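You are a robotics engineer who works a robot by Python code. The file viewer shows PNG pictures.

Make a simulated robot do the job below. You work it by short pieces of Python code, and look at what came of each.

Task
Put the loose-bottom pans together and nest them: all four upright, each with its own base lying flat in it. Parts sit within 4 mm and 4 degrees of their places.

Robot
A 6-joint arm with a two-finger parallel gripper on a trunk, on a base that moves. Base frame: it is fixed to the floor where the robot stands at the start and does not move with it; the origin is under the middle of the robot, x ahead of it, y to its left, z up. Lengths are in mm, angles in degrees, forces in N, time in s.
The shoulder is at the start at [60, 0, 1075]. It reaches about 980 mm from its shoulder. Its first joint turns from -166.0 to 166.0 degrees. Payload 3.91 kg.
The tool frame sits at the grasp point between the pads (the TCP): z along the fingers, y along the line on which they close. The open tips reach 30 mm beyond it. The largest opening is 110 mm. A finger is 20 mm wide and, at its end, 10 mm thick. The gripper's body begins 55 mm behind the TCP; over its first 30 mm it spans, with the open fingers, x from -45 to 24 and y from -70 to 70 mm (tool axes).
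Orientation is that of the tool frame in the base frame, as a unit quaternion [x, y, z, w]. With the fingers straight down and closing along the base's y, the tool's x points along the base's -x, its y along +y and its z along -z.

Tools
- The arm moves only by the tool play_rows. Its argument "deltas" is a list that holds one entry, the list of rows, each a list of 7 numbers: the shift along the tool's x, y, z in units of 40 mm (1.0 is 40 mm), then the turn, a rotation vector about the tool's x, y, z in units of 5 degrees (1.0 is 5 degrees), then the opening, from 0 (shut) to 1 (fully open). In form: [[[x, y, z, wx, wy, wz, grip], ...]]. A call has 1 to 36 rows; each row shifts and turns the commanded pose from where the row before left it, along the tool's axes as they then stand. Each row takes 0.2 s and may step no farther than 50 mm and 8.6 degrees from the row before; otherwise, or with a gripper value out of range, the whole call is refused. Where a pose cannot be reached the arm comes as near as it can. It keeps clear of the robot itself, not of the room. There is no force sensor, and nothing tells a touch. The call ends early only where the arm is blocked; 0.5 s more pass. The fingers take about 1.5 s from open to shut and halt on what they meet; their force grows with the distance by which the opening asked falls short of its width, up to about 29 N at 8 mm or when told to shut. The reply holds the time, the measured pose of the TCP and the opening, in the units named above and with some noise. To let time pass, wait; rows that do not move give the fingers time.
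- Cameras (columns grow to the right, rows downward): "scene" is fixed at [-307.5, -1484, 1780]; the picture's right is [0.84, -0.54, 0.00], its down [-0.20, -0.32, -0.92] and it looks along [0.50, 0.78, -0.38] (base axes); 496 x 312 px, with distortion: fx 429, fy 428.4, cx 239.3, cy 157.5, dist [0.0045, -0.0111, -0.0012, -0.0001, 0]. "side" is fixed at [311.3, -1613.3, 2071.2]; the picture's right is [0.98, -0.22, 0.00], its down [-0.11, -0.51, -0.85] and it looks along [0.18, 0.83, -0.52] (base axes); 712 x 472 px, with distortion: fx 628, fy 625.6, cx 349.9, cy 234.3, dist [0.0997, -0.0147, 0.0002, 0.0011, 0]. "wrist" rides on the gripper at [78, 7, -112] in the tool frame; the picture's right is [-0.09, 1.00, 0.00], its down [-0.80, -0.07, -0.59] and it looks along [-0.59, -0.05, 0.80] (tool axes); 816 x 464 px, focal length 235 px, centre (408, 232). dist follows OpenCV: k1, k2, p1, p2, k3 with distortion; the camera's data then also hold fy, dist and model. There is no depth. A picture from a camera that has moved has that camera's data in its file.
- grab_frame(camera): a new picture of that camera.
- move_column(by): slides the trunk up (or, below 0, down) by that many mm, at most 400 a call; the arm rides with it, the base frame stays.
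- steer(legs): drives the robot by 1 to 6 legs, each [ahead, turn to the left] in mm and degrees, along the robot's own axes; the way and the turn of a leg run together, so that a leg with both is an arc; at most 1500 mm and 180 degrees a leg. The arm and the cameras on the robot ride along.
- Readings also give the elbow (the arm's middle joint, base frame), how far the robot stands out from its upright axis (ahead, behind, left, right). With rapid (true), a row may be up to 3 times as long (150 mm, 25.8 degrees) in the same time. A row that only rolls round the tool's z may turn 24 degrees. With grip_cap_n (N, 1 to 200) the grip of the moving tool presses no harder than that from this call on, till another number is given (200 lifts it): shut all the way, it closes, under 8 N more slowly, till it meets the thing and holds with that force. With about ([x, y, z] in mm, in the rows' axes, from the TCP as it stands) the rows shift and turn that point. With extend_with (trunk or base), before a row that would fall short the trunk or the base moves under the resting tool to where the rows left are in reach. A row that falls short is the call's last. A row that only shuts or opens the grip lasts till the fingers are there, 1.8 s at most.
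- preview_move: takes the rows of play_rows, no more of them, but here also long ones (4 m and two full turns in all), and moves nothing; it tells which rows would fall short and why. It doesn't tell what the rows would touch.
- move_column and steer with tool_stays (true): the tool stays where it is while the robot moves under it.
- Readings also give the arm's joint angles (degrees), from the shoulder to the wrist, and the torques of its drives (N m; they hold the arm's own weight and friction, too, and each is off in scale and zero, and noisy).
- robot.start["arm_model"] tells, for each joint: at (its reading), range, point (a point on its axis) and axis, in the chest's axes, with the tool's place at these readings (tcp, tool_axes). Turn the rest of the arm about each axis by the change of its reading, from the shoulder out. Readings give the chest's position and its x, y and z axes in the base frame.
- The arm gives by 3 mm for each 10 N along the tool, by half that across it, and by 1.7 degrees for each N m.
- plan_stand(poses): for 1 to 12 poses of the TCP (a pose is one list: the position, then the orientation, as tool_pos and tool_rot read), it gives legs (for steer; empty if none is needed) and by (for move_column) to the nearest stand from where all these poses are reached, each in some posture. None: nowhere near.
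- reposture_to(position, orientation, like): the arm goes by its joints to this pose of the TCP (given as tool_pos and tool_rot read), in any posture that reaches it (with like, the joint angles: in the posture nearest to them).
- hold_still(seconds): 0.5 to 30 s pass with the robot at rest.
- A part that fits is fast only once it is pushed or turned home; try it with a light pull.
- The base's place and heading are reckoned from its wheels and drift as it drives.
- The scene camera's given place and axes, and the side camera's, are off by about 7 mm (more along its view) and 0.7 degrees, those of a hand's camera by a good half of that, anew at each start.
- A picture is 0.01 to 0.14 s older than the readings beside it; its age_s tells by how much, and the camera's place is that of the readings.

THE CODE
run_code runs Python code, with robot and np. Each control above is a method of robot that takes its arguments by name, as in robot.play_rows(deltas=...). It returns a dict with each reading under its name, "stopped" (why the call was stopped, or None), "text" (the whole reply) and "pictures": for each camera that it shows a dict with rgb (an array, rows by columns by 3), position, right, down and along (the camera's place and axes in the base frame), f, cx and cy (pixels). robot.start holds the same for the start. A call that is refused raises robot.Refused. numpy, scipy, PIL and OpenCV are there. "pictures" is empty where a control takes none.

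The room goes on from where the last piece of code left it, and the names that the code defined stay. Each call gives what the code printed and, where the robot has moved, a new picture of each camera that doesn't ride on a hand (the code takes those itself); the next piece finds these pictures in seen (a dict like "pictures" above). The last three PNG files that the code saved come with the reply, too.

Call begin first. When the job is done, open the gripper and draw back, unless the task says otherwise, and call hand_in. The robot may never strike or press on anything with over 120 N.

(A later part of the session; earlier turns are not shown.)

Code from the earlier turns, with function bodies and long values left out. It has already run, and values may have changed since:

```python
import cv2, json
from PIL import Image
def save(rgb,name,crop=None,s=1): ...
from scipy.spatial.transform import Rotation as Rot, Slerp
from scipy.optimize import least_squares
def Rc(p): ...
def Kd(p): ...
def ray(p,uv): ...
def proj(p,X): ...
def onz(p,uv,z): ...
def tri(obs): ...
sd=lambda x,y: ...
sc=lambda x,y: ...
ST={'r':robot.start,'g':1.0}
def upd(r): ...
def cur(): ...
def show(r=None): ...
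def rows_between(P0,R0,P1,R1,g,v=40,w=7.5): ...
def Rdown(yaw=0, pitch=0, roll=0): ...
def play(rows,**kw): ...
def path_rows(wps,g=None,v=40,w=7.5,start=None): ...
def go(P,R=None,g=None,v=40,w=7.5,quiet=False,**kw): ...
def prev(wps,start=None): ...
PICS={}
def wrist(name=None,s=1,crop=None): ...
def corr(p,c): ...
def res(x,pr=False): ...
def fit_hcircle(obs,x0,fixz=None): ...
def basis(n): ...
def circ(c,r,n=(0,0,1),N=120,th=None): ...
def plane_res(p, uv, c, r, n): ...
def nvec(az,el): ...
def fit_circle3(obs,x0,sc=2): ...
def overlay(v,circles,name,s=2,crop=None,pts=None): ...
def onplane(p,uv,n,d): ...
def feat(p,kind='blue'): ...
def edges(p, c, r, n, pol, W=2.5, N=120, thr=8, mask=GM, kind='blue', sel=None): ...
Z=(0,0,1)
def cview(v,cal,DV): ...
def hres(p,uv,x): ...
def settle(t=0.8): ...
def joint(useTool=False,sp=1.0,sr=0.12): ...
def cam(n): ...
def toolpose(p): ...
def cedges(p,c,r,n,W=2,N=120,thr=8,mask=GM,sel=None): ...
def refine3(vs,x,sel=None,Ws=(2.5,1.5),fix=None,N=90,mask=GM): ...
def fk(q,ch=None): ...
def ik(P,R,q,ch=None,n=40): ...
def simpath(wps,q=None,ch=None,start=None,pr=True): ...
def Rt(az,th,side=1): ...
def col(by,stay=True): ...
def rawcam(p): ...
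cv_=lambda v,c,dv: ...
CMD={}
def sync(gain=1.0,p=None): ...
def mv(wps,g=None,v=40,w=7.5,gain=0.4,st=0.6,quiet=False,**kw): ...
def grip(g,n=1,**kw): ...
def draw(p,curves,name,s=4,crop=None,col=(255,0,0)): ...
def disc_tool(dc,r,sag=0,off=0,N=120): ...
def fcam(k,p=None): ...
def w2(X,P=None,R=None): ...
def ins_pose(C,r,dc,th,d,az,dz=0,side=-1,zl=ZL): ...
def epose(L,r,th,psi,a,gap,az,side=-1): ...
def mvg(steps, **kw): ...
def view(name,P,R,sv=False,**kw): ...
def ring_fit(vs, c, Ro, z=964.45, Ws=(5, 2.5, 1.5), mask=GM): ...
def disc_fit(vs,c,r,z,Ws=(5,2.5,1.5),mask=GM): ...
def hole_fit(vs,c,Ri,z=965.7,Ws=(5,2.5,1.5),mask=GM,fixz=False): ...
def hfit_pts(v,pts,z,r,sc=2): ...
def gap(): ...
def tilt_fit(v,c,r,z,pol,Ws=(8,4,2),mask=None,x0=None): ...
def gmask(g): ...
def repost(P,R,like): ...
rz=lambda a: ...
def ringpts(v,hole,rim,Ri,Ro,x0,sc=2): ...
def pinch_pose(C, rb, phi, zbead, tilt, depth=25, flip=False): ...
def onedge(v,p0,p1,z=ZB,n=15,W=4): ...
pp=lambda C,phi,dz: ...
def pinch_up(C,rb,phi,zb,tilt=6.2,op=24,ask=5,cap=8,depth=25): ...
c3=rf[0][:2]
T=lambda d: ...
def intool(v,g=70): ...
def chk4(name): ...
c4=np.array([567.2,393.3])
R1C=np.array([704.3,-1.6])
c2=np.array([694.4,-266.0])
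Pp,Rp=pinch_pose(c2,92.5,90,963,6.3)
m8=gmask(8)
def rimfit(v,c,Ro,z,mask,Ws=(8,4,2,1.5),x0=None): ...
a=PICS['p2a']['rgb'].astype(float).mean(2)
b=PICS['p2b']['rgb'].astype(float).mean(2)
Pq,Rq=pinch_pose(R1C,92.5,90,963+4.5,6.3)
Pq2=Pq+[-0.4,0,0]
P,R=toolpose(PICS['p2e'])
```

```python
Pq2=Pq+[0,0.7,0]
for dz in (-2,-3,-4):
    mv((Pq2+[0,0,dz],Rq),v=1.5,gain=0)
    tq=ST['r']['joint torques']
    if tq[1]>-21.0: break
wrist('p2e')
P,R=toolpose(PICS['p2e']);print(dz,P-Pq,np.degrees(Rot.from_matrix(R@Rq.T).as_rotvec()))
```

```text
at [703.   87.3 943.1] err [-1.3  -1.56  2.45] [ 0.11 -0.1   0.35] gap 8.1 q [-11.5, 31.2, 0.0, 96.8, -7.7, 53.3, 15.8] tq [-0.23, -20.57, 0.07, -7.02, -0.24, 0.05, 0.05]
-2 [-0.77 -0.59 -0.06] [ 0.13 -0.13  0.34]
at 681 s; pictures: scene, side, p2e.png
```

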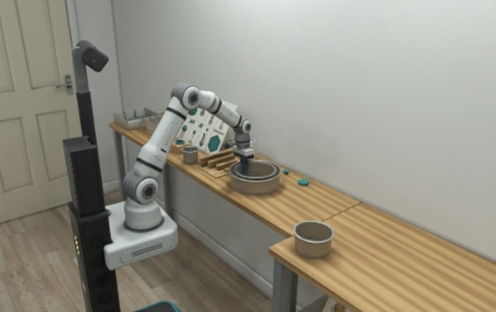

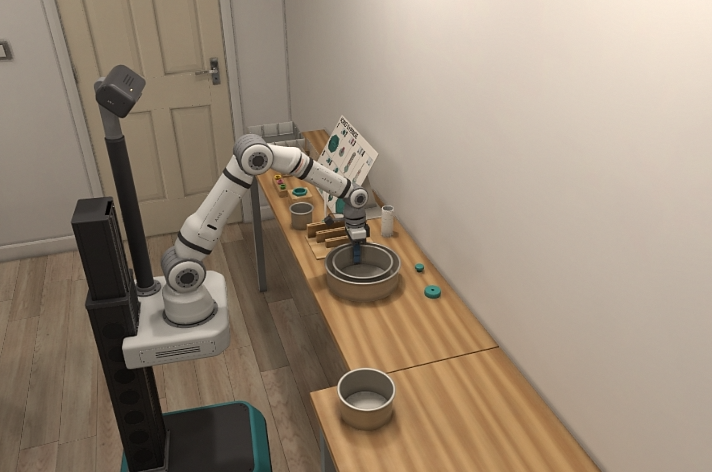

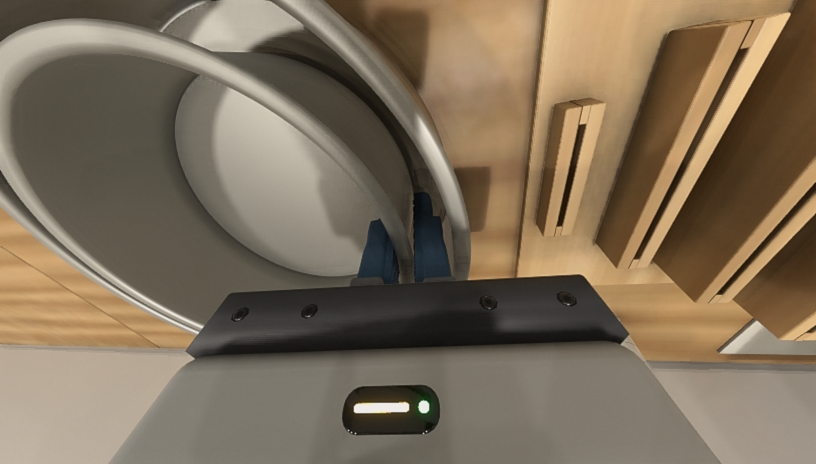

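```python
grip(11.3/110,n=3)
P0=CMD['P'].copy()
mv((P0-28*Rq[:,2],Rq),v=3,gain=0)
mv((P0-80*Rq[:,2],Rq),v=6,gain=0)
view('n3a',np.array([720.,0,1100]),Rdown(0),v=25,g=24/110)
m=gmask(24)
a=ring_fit(['n3a'],R1C,121,mask=m);b=ring_fit(['n3a'],R1C,95.6,z=969.3,mask=m);print(a,b,b[0]-a[0])
overlay('n3a',[(a[0],121,Z),(b[0],95.6,Z)],'o.png',3,(200,0,620,300))
```

```text
gap 11.0 pos [703.1  88.8 941.2] None
at [704.7  90.3 970.1] err [ 0.4  -1.63  1.62] [ 0.11 -0.1   0.35] gap 11.0 q [-11.8, 29.3, 0.0, 95.2, -7.3, 56.9, 15.5] tq [0.12, -20.4, 0.05, -7.56, -0.18, 0.02, 0.06]
at [ 703.    97.  1020.5] err [-1.3  -0.64  0.33] [ 0.11 -0.1   0.35] gap 11.0 q [-12.4, 26.2, 0.0, 91.5, -6.8, 63.6, 15.2] tq [0.24, -19.69, -0.07, -8.05, -0.16, -0.05, 0.04]
(array([704.21,  -2.51, 964.28]), np.float64(0.20185590899118955), 115) (array([704.53,  -2.85, 969.1 ]), np.float64(0.396503839868031), 147) [ 0.31 -0.34  4.83]
at 691 s; pictures: scene, side, o.png
```

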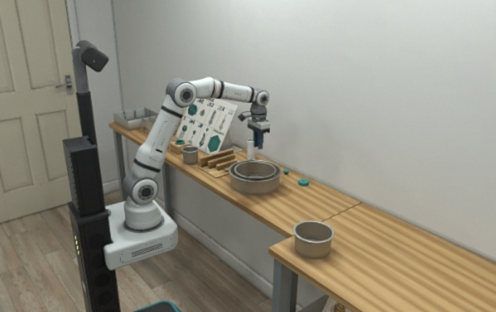

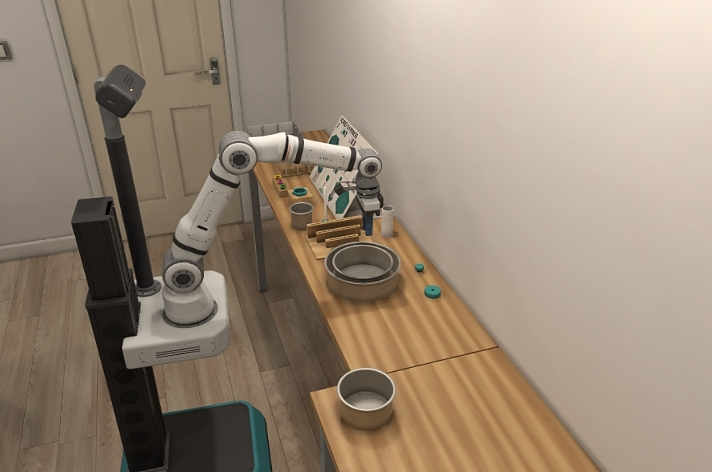

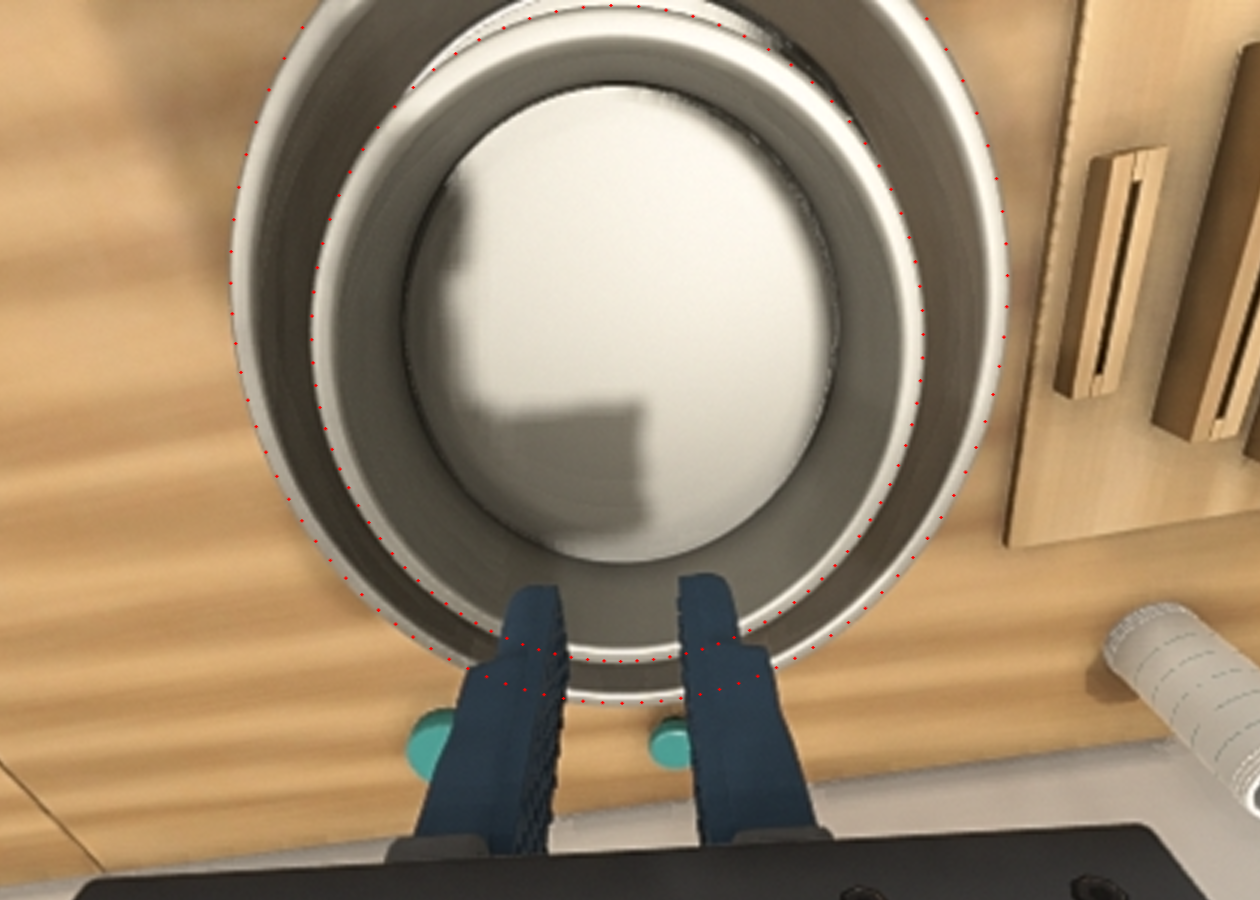

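```python
view('n3b',np.array([620.,-470,1070]),Rdown(0),v=35)
view('n3c',np.array([600.,-540,1050]),Rdown(0),v=25)
for vs in(['n3b'],['n3c'],['n3b','n3c']): print('3',ring_fit(vs,c3,70.2,mask=m))
print(disc_fit(['n3b','n3c'],c3,60.7,894.5,mask=m))
save(PICS['n3c']['rgb'],'w.png',None,2)
Pp,Rp=pinch_pose(c3,67,90,963,6.3);Pq,Rq=pinch_pose(R1C,67,90,963+9.6,6.3)
simpath([(Pp-85*Rp[:,2],Rp),(Pp,Rp),(Pp+[0,0,110],Rp),(Pq+[0,0,100],Rq),(Pq,Rq)]);
```

```text
3 (array([ 586.87, -539.58,  964.34]), np.float64(0.27411975588498294), 156)
3 (array([ 586.31, -539.22,  964.65]), np.float64(0.34230149267170507), 132)
3 (array([ 586.59, -539.37,  964.59]), np.float64(0.22866056487480912), 282)
(array([ 586.82, -539.  ,  892.82,   -2.41,    2.33]), np.float64(0.260301339868955), 148)
[ 587. -466. 1023.] q [ 46.  35.   0.  77.  -5.  64. -44.] maxstep 11.8 err 0.0 min|q6| 64  elbow [ 339. -187. 1329.]
[ 587. -476.  938.] q [ 47.  40.   0.  81.  -5.  54. -44.] maxstep 2.5 err 0.0 min|q6| 54  elbow [ 357. -209. 1303.]
[ 587. -476. 1048.] q [ 47.  35.   0.  73.  -5.  68. -45.] maxstep 2.9 err 0.0 min|q6| 57  elbow [ 337. -189. 1329.]
[ 704.   63. 1048.] q [-9. 24.  0. 90. -7. 67. 12.] maxstep 3.0 err 0.0 min|q6| 61  elbow [ 356.   31. 1371.]
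[704.  63. 948.] q [-9. 31.  0. 97. -8. 54. 14.] maxstep 2.7 err 0.0 min|q6| 54  elbow [ 392.   36. 1348.]
at 697 s; pictures: scene, side, w.png
```

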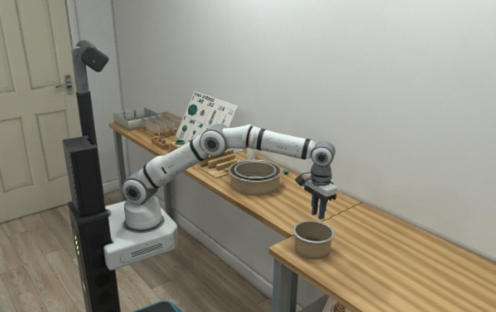

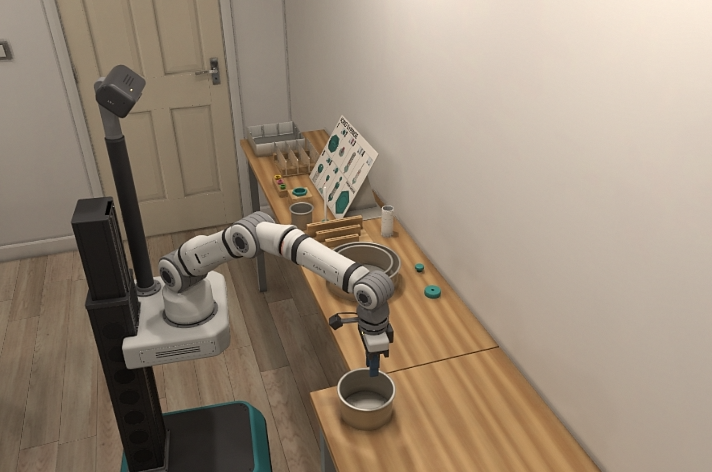

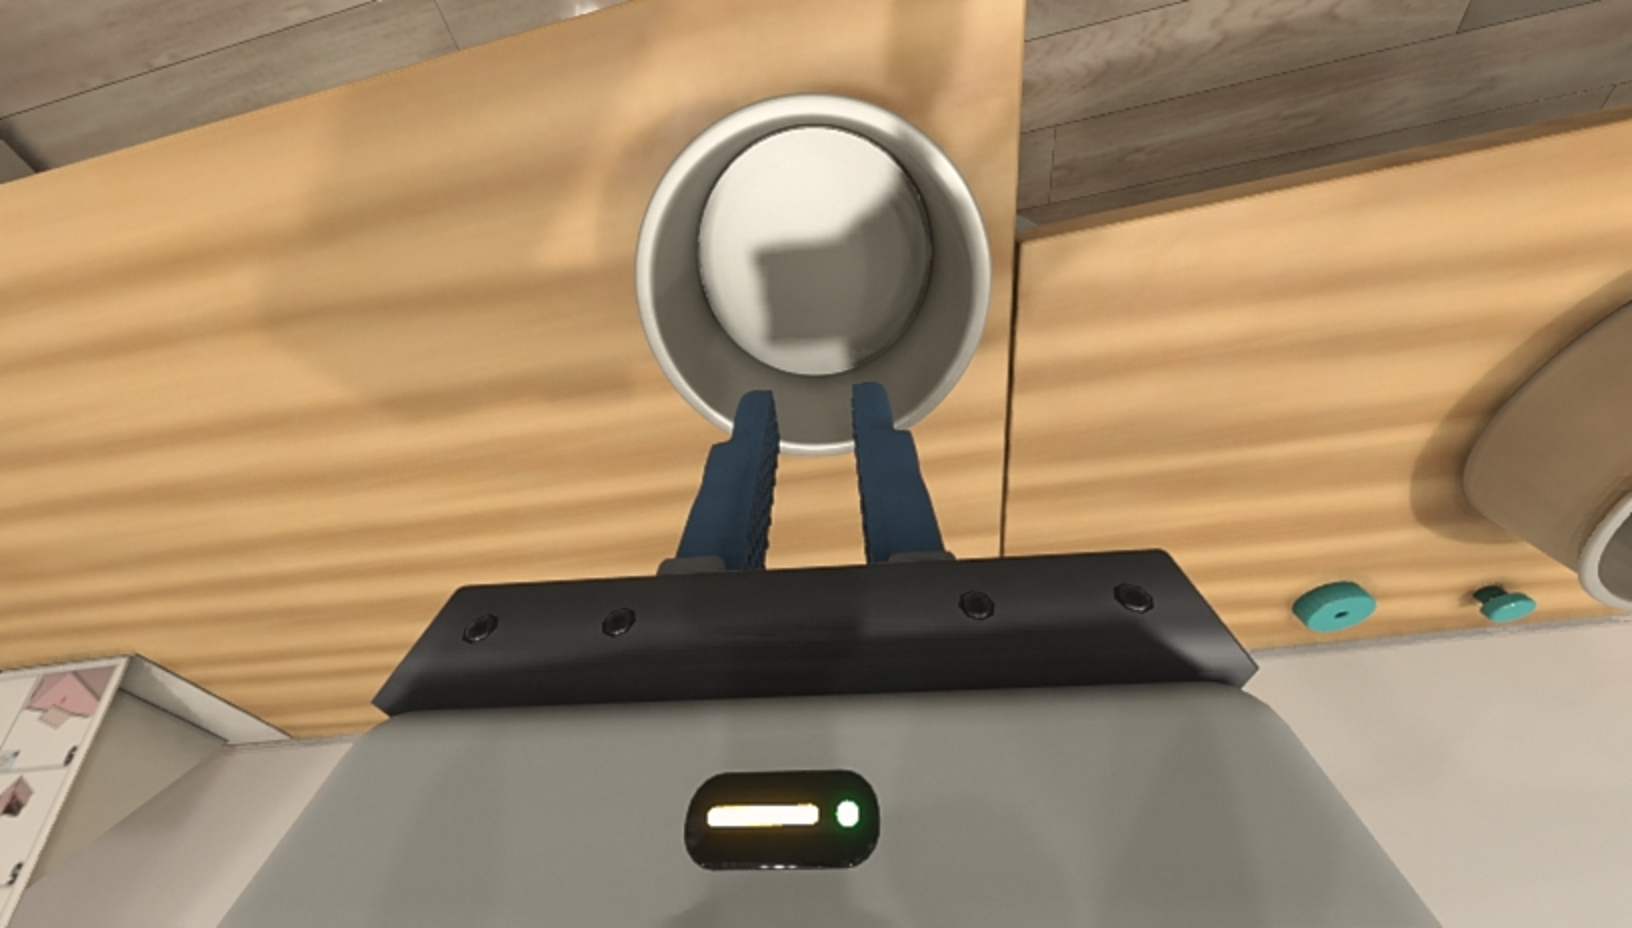

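```python
c3=np.array([586.6,-539.4]);R1C=np.array([704.3,-2.0])
Pp,Rp=pinch_pose(c3,67,90,963,6.3)
pinch_up(c3,67,90,963,tilt=6.3,op=24,ask=5,cap=8)
wrist('p3a');P,R=toolpose(PICS['p3a']);print(P-Pp,np.degrees(Rot.from_matrix(R@Rp.T).as_rotvec()))
mv((Pp+[0,0,12],Rp),v=4,gain=0)
wrist('p3b')
a=PICS['p3a']['rgb'].astype(float).mean(2);b=PICS['p3b']['rgb'].astype(float).mean(2)
save(np.dstack([a,b,b]).astype(np.uint8),'o.png',(0,0,520,350),3);print(gap())
```

```text
at [ 585.6 -475.8  938.6] err [-1.   -0.66  0.45] [-0.24  0.11 -0.12] gap 24.3 q [46.6, 39.9, 0.0, 81.6, -5.6, 53.9, -43.5] tq [0.3, -24.33, 0.07, -8.0, -0.13, -0.14, 0.06]
gap 12.3 pos [ 586.2 -476.1  939. ] None
gap 8.2 pos [ 585.8 -475.6  939.7] None
[-1.62 -0.09  1.34] [0.12 0.22 0.04]
at [ 585.8 -475.7  950.7] err [-0.8  -0.56  0.55] [ 0.34  0.23 -0.01] gap 8.2 q [46.8, 39.3, 0.0, 80.5, -5.1, 56.0, -44.0] tq [0.28, -25.27, 0.03, -8.73, -0.26, -0.28, 0.07]
8.2
at 708 s; pictures: scene, side, p3a.png, p3b.png, o.png
```

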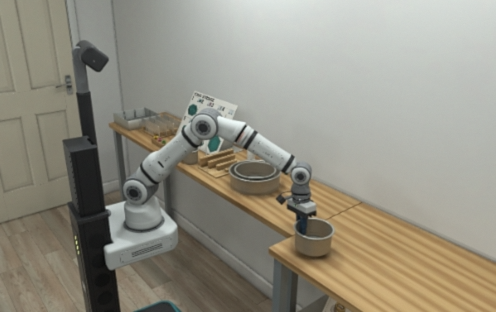

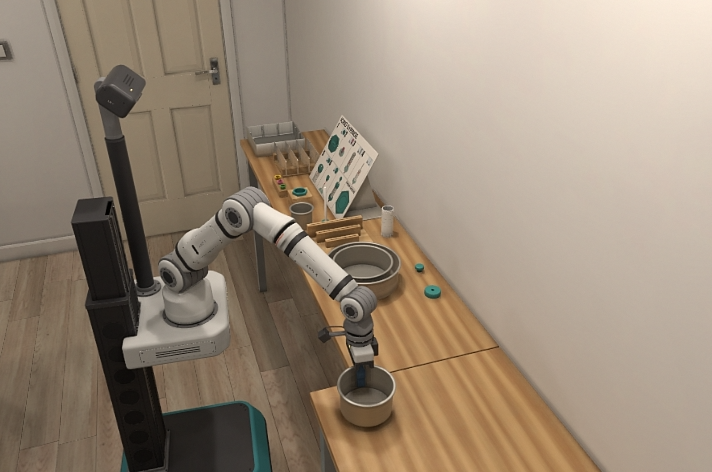

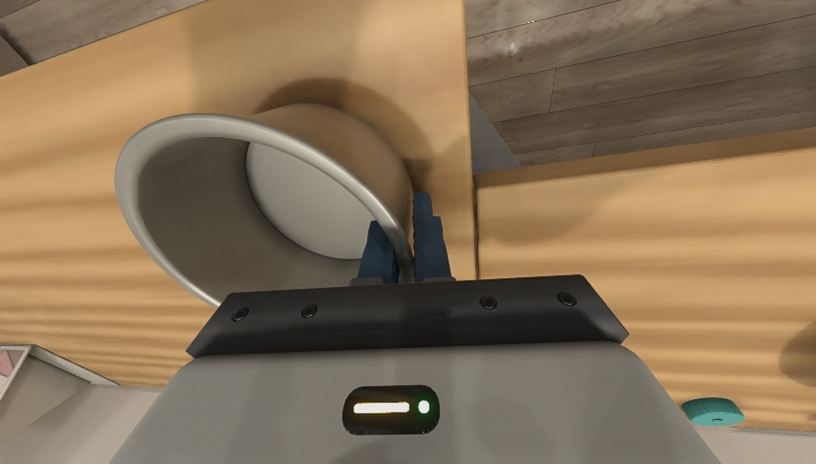

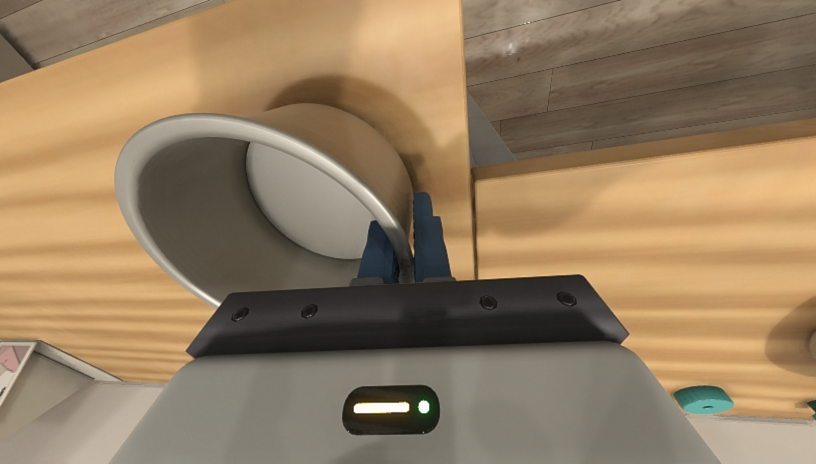

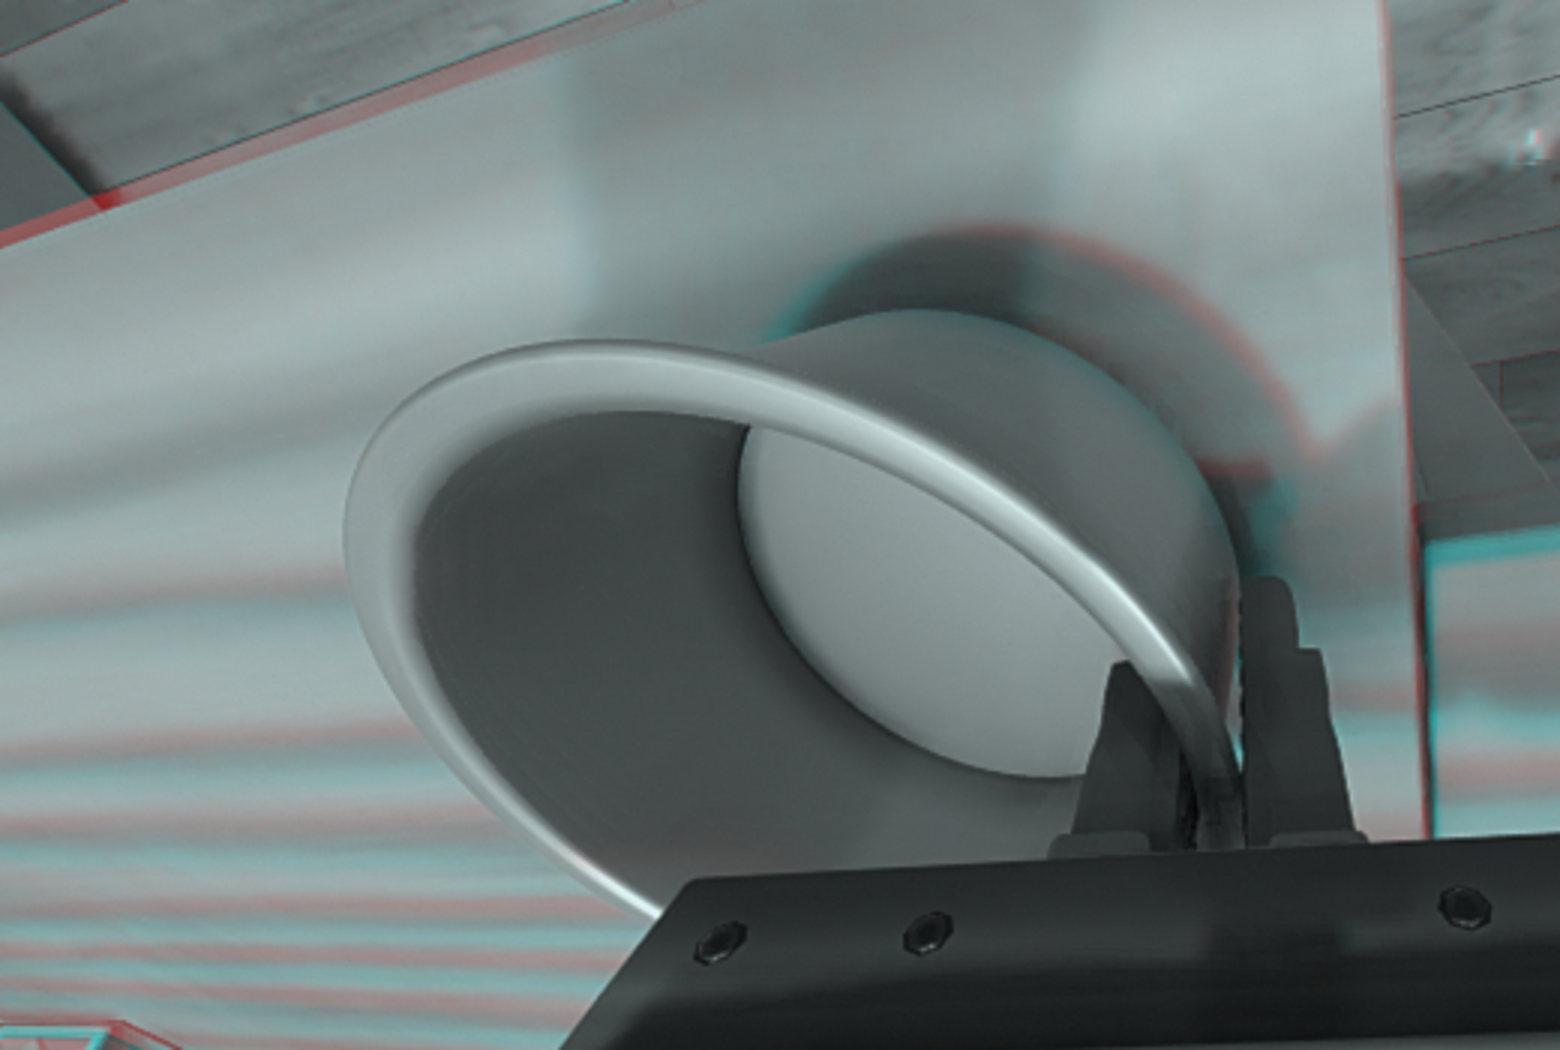

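```python
Pq,Rq=pinch_pose(R1C,67,90,963+9.6,6.3);Pq=Pq+[-1.0,-0.3,0.8]
mv((Pp+[0,0,112],Rp),v=15)
assert 7<gap()<10
mv((Pq+[0,0,102],Rq),v=22)
assert 7<gap()<10
mv((Pq+[0,0,58],Rq),v=10)
mv((Pq+[0,0,28],Rq),v=8)
wrist('p3d')
P,R=toolpose(PICS['p3d']);print(P-Pq,np.degrees(Rot.from_matrix(R@Rq.T).as_rotvec()))
overlay('p3d',[(np.r_[R1C,969.3],95.6,Z),(np.r_[R1C,969.3],90.1,Z),(np.r_[R1C,964.45+9.6+28],70.2,Z),(np.r_[R1C,964.45+9.6+28],64.75,Z)],'o.png',3,(0,0,560,380))
```

```text
at [ 587.4 -474.2 1051.1] err [0.8  0.94 0.95] [ 0.34  0.23 -0.01] gap 8.2 q [46.7, 34.6, 0.0, 72.8, -4.6, 68.5, -45.2] tq [0.18, -24.68, -0.08, -9.24, -0.26, -0.28, 0.08]
at [ 703.3   60.6 1049.8] err [ 0.   -1.36 -0.75] [-0.12 -0.01 -0.11] gap 8.2 q [-8.8, 23.9, 0.0, 90.3, -7.1, 67.0, 11.7] tq [0.16, -20.51, 0.08, -8.88, -0.35, 0.0, 0.07]
at [ 703.1   61.3 1006.5] err [-0.2  -0.66 -0.05] [-0.12 -0.01 -0.11] gap 8.2 q [-8.9, 26.1, 0.0, 93.9, -7.5, 61.2, 12.6] tq [0.4, -21.14, 0.07, -8.36, -0.3, 0.02, 0.04]
at [702.3  61.4 976.5] err [-1.   -0.56 -0.05] [-0.01  0.13  0.22] gap 8.2 q [-8.8, 28.1, 0.0, 96.0, -7.4, 57.2, 12.7] tq [0.08, -21.52, -0.02, -8.13, -0.29, 0.02, 0.04]
[-0.48 -0.82 28.18] [-0.01  0.08  0.23]
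at 721 s; pictures: scene, side, p3d.png, o.png
```

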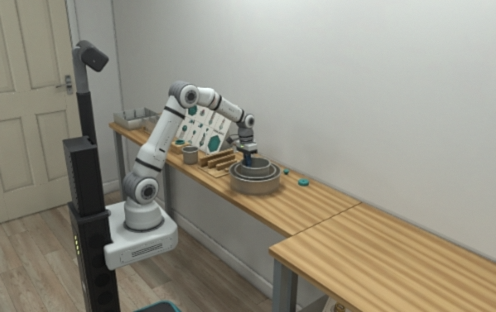

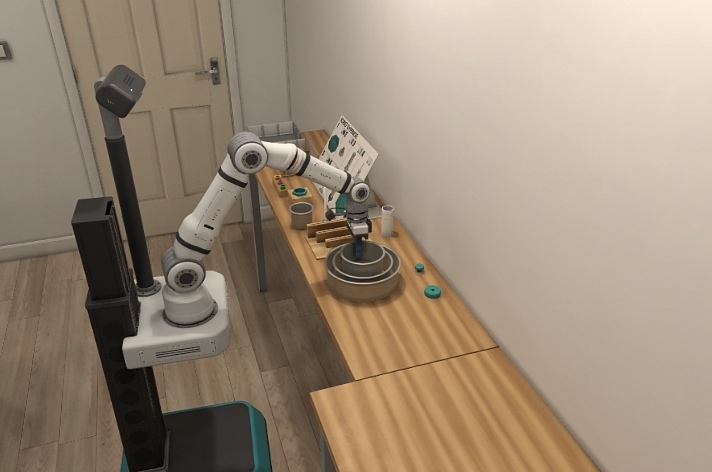

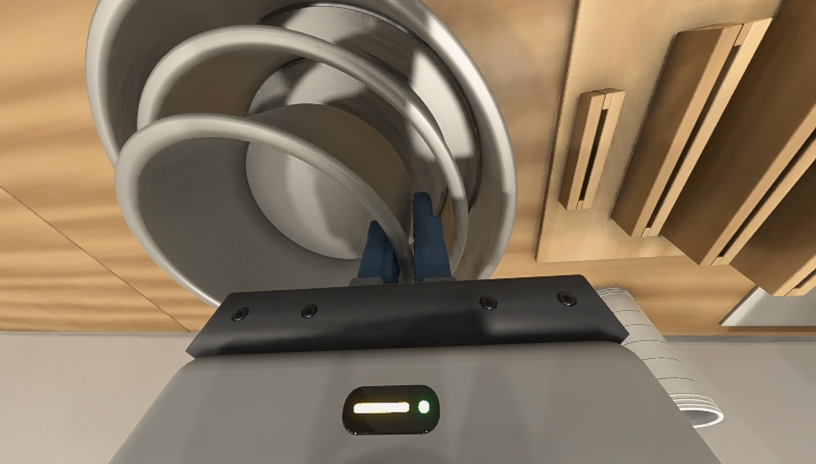

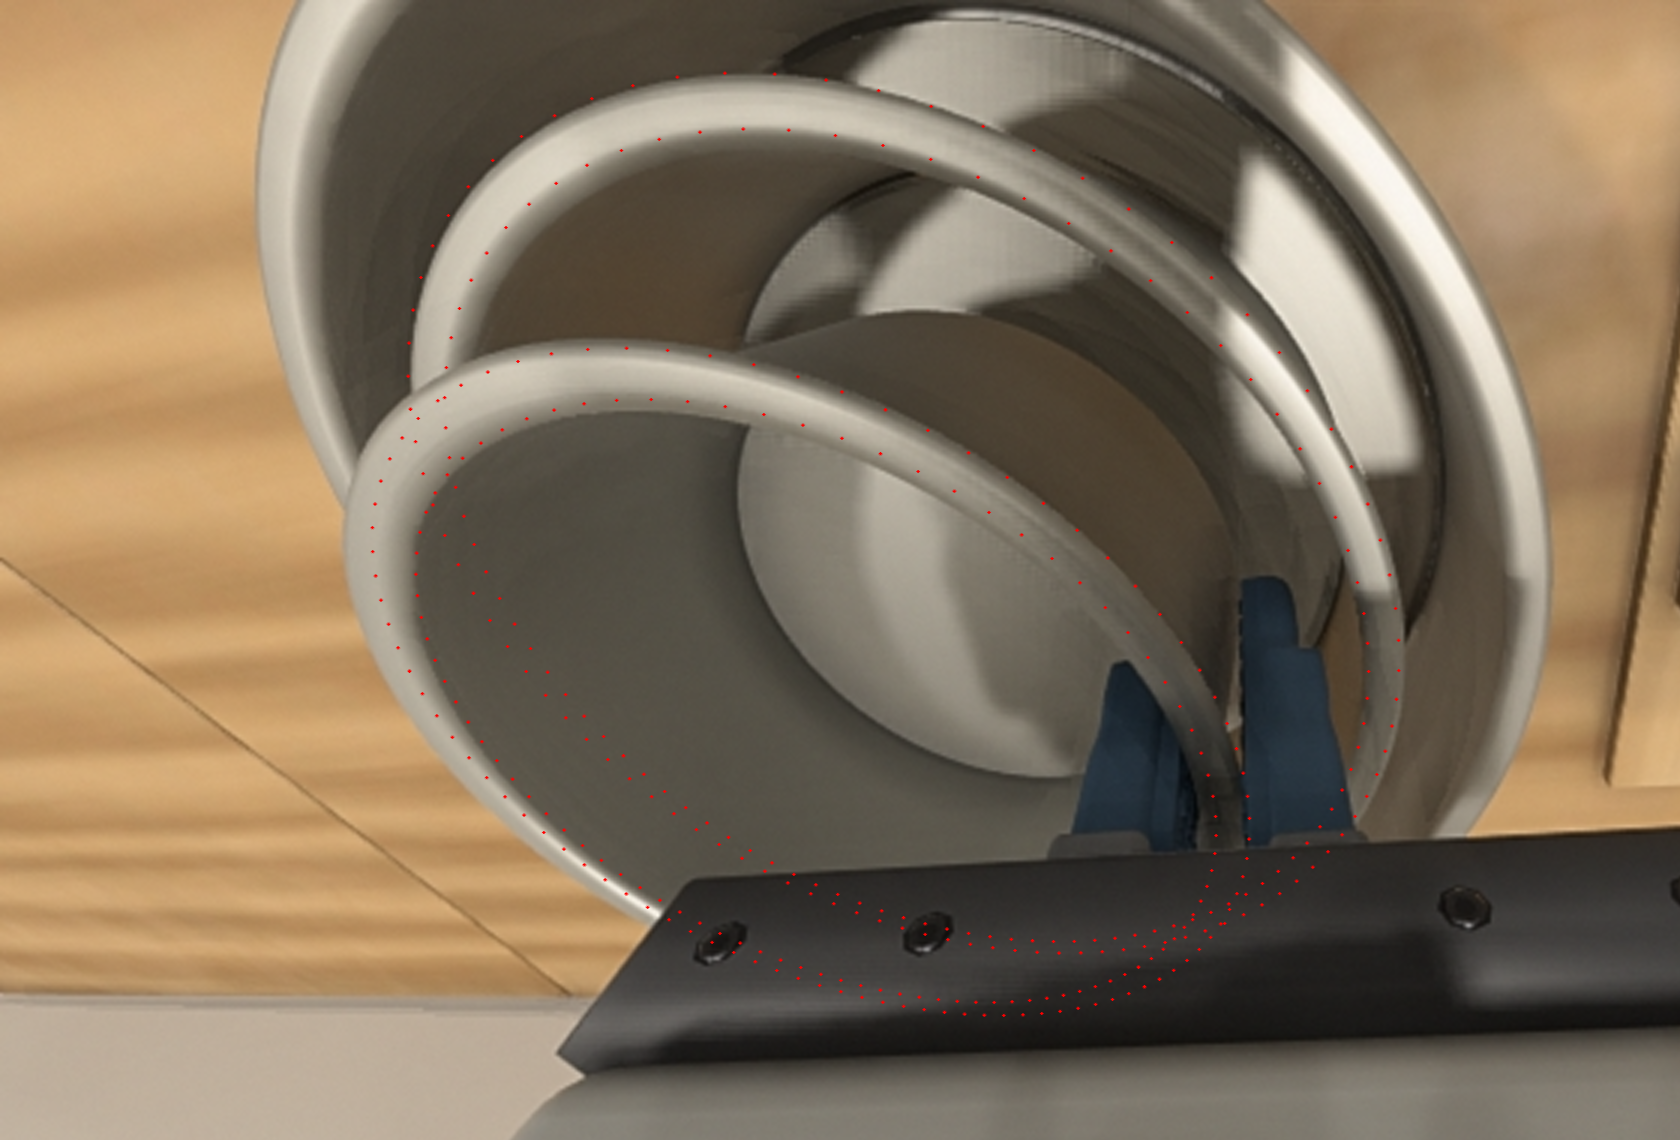

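```python
Pq2=Pq+[0,0.5,0]
mv((Pq2+[0,0,12],Rq),v=5)
mv((Pq2+[0,0,4],Rq),v=3)
t0=ST['r']['joint torques']
for dz in (2,0.8,-0.4,-1.4,-2.4,-3.4):
    mv((Pq2+[0,0,dz],Rq),v=1.5,gain=0)
    tq=ST['r']['joint torques']
    if tq[1]>-20.7: break
wrist('p3e')
P,R=toolpose(PICS['p3e']);print(dz,P-Pq,np.degrees(Rot.from_matrix(R@Rq.T).as_rotvec()))
overlay('p3e',[(np.r_[R1C,969.3],95.6,Z),(np.r_[R1C,969.3],90.1,Z),(np.r_[R1C,964.45+9.6],70.2,Z),(np.r_[R1C,964.45+9.6],64.75,Z)],'o.png',3,(0,0,560,380))
```

```text
at [703.5  61.8 959.8] err [ 0.2  -0.66 -0.75] [-0.01  0.13  0.22] gap 8.2 q [-8.8, 29.3, 0.0, 96.7, -7.6, 55.2, 13.0] tq [0.09, -21.67, 0.04, -8.17, -0.3, 0.02, 0.07]
at [703.   62.8 953.2] err [-0.3   0.34  0.65] [-0.01  0.13  0.22] gap 8.2 q [-8.9, 29.8, 0.0, 97.2, -7.6, 54.3, 13.2] tq [0.33, -21.9, 0.06, -7.93, -0.27, 0.04, 0.06]
at [704.3  61.7 951.1] err [ 1.   -0.76  0.55] [-0.01  0.13  0.22] gap 8.2 q [-8.9, 30.0, 0.0, 97.3, -7.7, 54.1, 13.3] tq [0.22, -22.03, -0.02, -7.74, -0.29, 0.01, 0.08]
at [702.7  61.7 950.4] err [-0.6  -0.76  1.05] [-0.01  0.13  0.22] gap 8.2 q [-8.8, 30.1, 0.0, 97.3, -7.7, 53.9, 13.2] tq [0.12, -22.1, 0.16, -7.91, -0.31, 0.03, 0.06]
at [703.7  61.7 948.3] err [ 0.4  -0.76  0.15] [-0.01  0.13  0.22] gap 8.2 q [-8.8, 30.2, 0.0, 97.3, -7.7, 53.8, 13.3] tq [0.27, -21.91, -0.09, -7.77, -0.28, 0.03, 0.06]
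at [703.1  62.  945.7] err [-0.2  -0.46 -1.45] [-0.01  0.13  0.22] gap 8.2 q [-8.8, 30.2, 0.0, 97.5, -7.7, 53.5, 13.3] tq [0.14, -21.9, 0.05, -7.99, -0.29, 0.0, 0.04]
at [702.8  62.8 945.3] err [-0.5   0.34 -0.85] [-0.01  0.13  0.22] gap 8.2 q [-8.9, 30.4, 0.0, 97.5, -7.7, 53.4, 13.3] tq [0.17, -21.99, -0.03, -7.9, -0.3, -0.02, 0.06]
at [702.9  62.9 945. ] err [-0.4   0.44 -0.15] [-0.01  0.13  0.22] gap 8.2 q [-8.9, 30.4, 0.0, 97.5, -7.8, 53.4, 13.4] tq [-0.09, -20.85, -0.08, -7.45, -0.21, -0.11, 0.03]
-3.4 [-0.14  0.65 -2.77] [0.03 0.14 0.27]
at 731 s; pictures: scene, side, p3e.png, o.png
```

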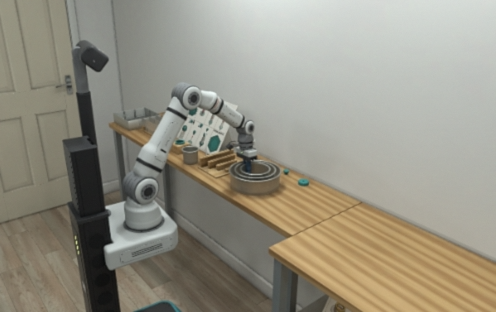

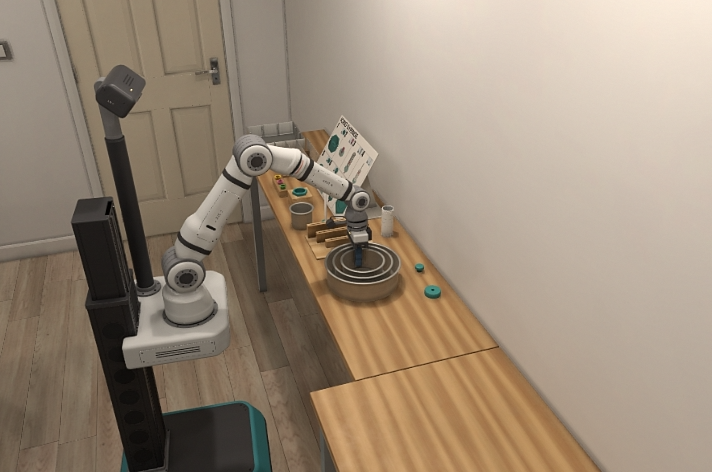

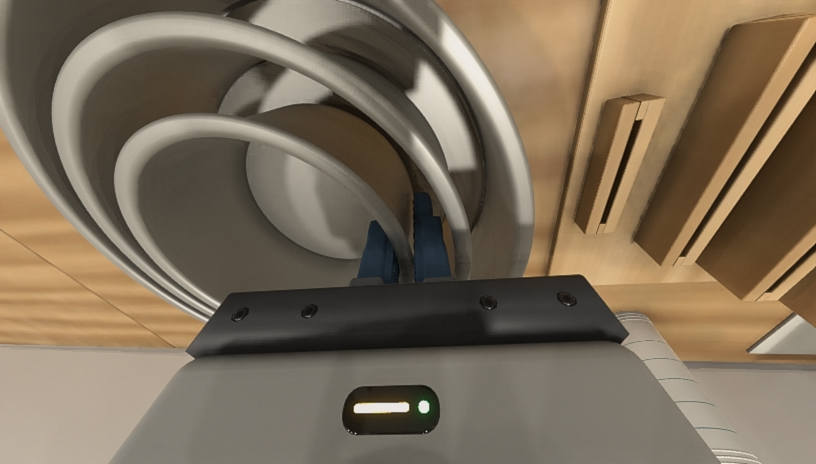

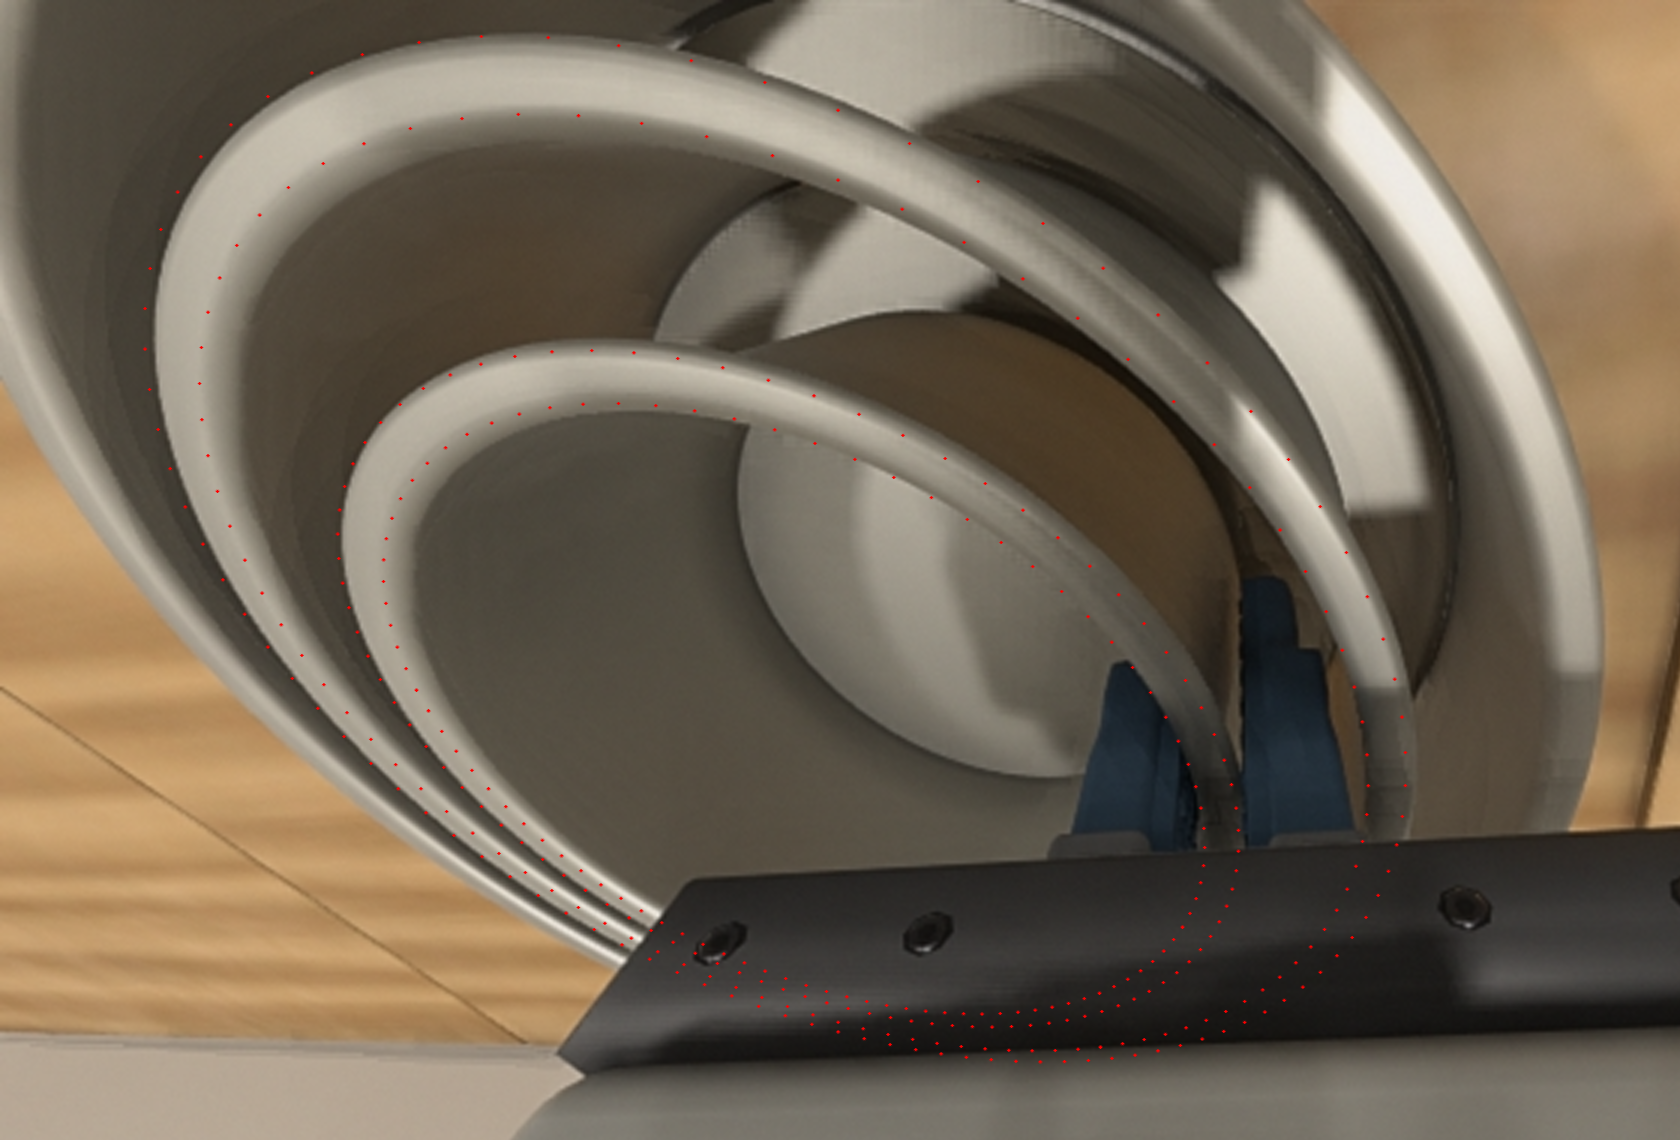

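```python
grip(11.3/110,n=3)
P0=CMD['P'].copy()
mv((P0-28*Rq[:,2],Rq),v=3,gain=0)
mv((P0-80*Rq[:,2],Rq),v=6,gain=0)
view('n4a',np.array([715.,0,1100]),Rdown(0),v=25,g=100/110);settle(1.0);wrist('n4a')
m=gmask(100)
def nestfit(vs,m,n=4):
    out=[]
    for k,Ro in enumerate((121,95.6,70.2,44.8)[:n]):
        a=ring_fit(vs,R1C,Ro,z=964.45+4.4*k,mask=m,Ws=(3.5,2.5,1.5));out.append(a[0]);print(k+1,a,a[0]-out[0])
    return out
o=nestfit(['n4a'],m,3)
overlay('n4a',[(a,Ro,Z) for a,Ro in zip(o,(121,95.6,70.2))],'o.png',3,(200,0,620,300))
```

```text
gap 11.0 pos [703.1  63.  944.7] None
at [702.7  64.  972.5] err [-0.6  -1.53 -0.48] [-0.01  0.13  0.22] gap 11.0 q [-9.1, 28.5, 0.0, 95.9, -7.4, 56.9, 13.1] tq [0.19, -19.88, 0.07, -7.48, -0.19, -0.08, 0.06]
at [ 702.7   70.4 1024.2] err [-0.6  -0.84 -0.47] [-0.01  0.13  0.22] gap 11.0 q [-9.8, 25.4, 0.0, 92.3, -6.9, 63.7, 12.7] tq [0.18, -19.57, 0.17, -7.72, -0.18, -0.02, 0.05]
1 (array([704.66,  -1.46, 963.87]), np.float64(0.3005663784516912), 128) [0. 0. 0.]
2 (array([704.97,  -1.91, 968.68]), np.float64(0.5179523638747535), 173) [ 0.3  -0.46  4.81]
3 (array([704.35,  -2.89, 972.84]), np.float64(0.5246595826285181), 176) [-0.31 -1.44  8.97]
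at 742 s; pictures: scene, side, n4a.png, o.png
```

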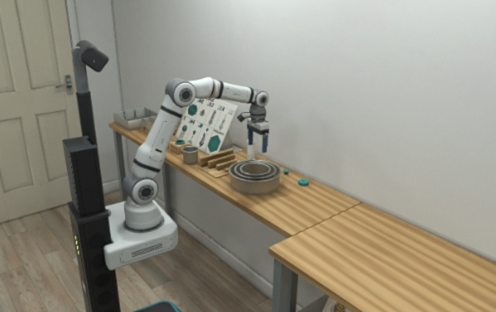

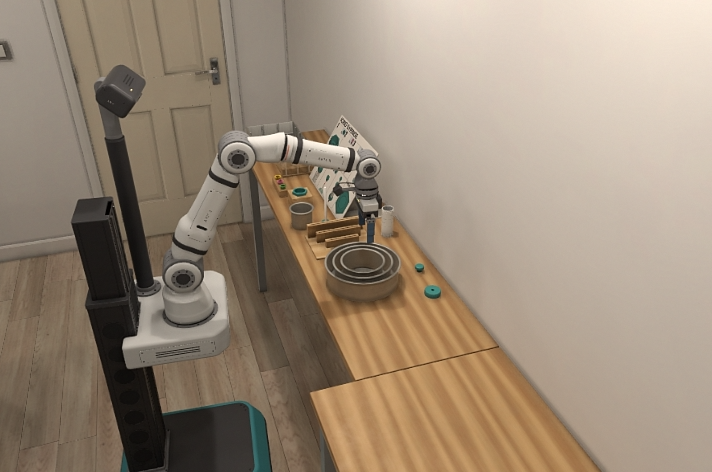

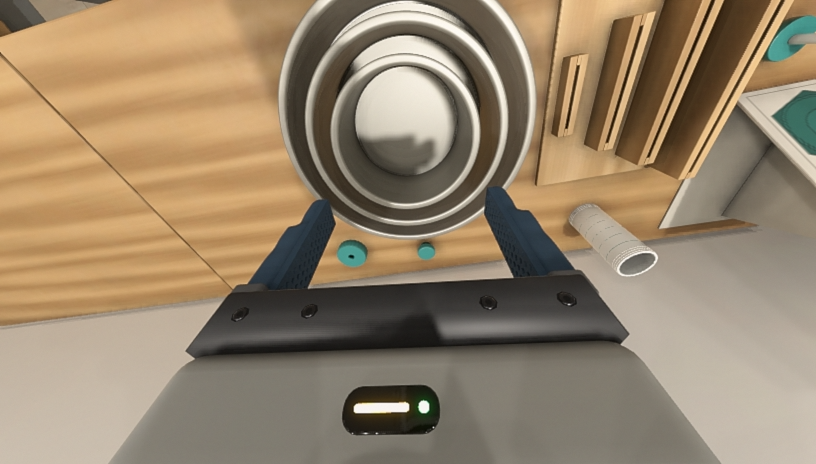

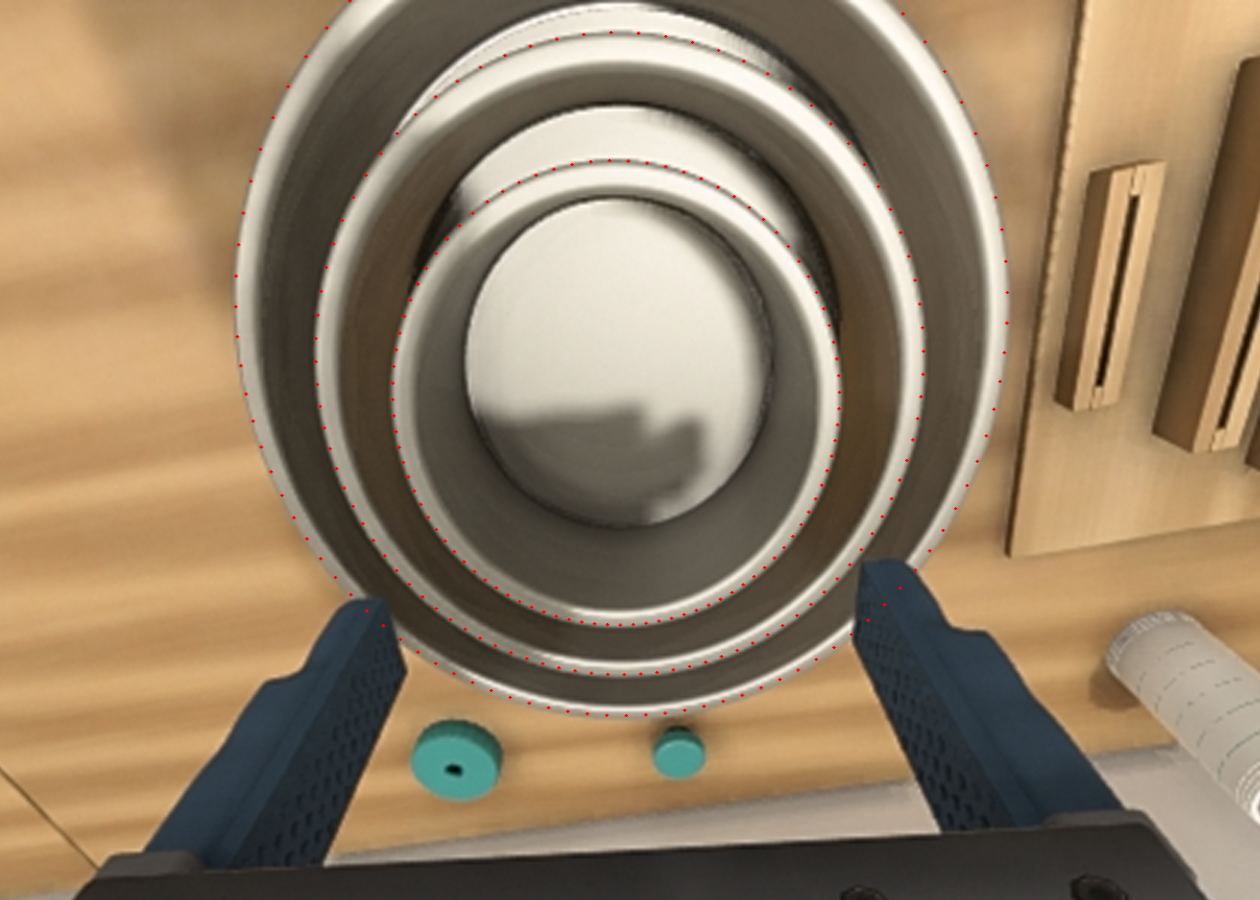

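```python
mv((np.array([580.,250,1100]),Rdown(0)),v=35,g=106/110)
view('r4f',np.array([567.,393,1030]),Rdown(0),v=25)
view('r4g',np.array([560.,350,1030]),Rdown(30),v=20)
view('r4h',np.array([560.,430,1030]),Rdown(-30),v=20)
view('r4i',np.array([567.,393,1010]),Rdown(0),v=20)
m=gmask(106)
vs=['r4f','r4g','r4h','r4i']
for v in vs: print(ring_fit([v],c4,44.8,mask=m))
x=ring_fit(vs,c4,44.8,mask=m);print(x)
tiles=[]
for v in vs:
    r_=ring_fit([v],c4,44.8,mask=m)[0];q=cam(v);u=proj(q,np.array([[r_[0],r_[1],915.]]))[0];x0,y0=int(u[0])-55,int(u[1])-50
    im=np.clip(q['rgb'][y0:y0+110,x0:x0+110].astype(float)*1.8,0,255).astype(np.uint8);im=cv2.resize(im,None,fx=6,fy=6,interpolation=cv2.INTER_CUBIC)
    for w in (proj(q,circ(np.r_[r_[:2],894.0],35.3,Z,40))-[x0,y0])*6-0.5: cv2.circle(im,(int(w[0]*16),int(w[1]*16)),20,(255,0,0),-1,cv2.LINE_AA,4)
    tiles.append(im)
Image.fromarray(np.vstack([np.hstack(tiles[:2]),np.hstack(tiles[2:])])).save('o.png')
```

```text
at [ 580.7  250.4 1101.2] err [0.7 0.4 1.2] [ 0.   -0.11  0.  ] gap 105.8 q [-30.8, 13.5, 0.0, 97.1, -0.1, 69.3, 30.8] tq [0.23, -15.82, 0.17, -8.22, -0.06, -0.07, 0.05]
(array([568.27, 392.25, 964.49]), np.float64(0.30878557053352074), 97)
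(array([569.81, 394.47, 960.07]), np.float64(0.34886991432333575), 106)
(array([566.6 , 393.43, 965.41]), np.float64(0.5119092302469337), 113)
(array([567.97, 392.88, 962.89]), np.float64(0.31365959135295923), 89)
(array([567.41, 392.96, 963.92]), np.float64(0.5006408581263379), 383)
at 755 s; pictures: scene, side, o.png
```

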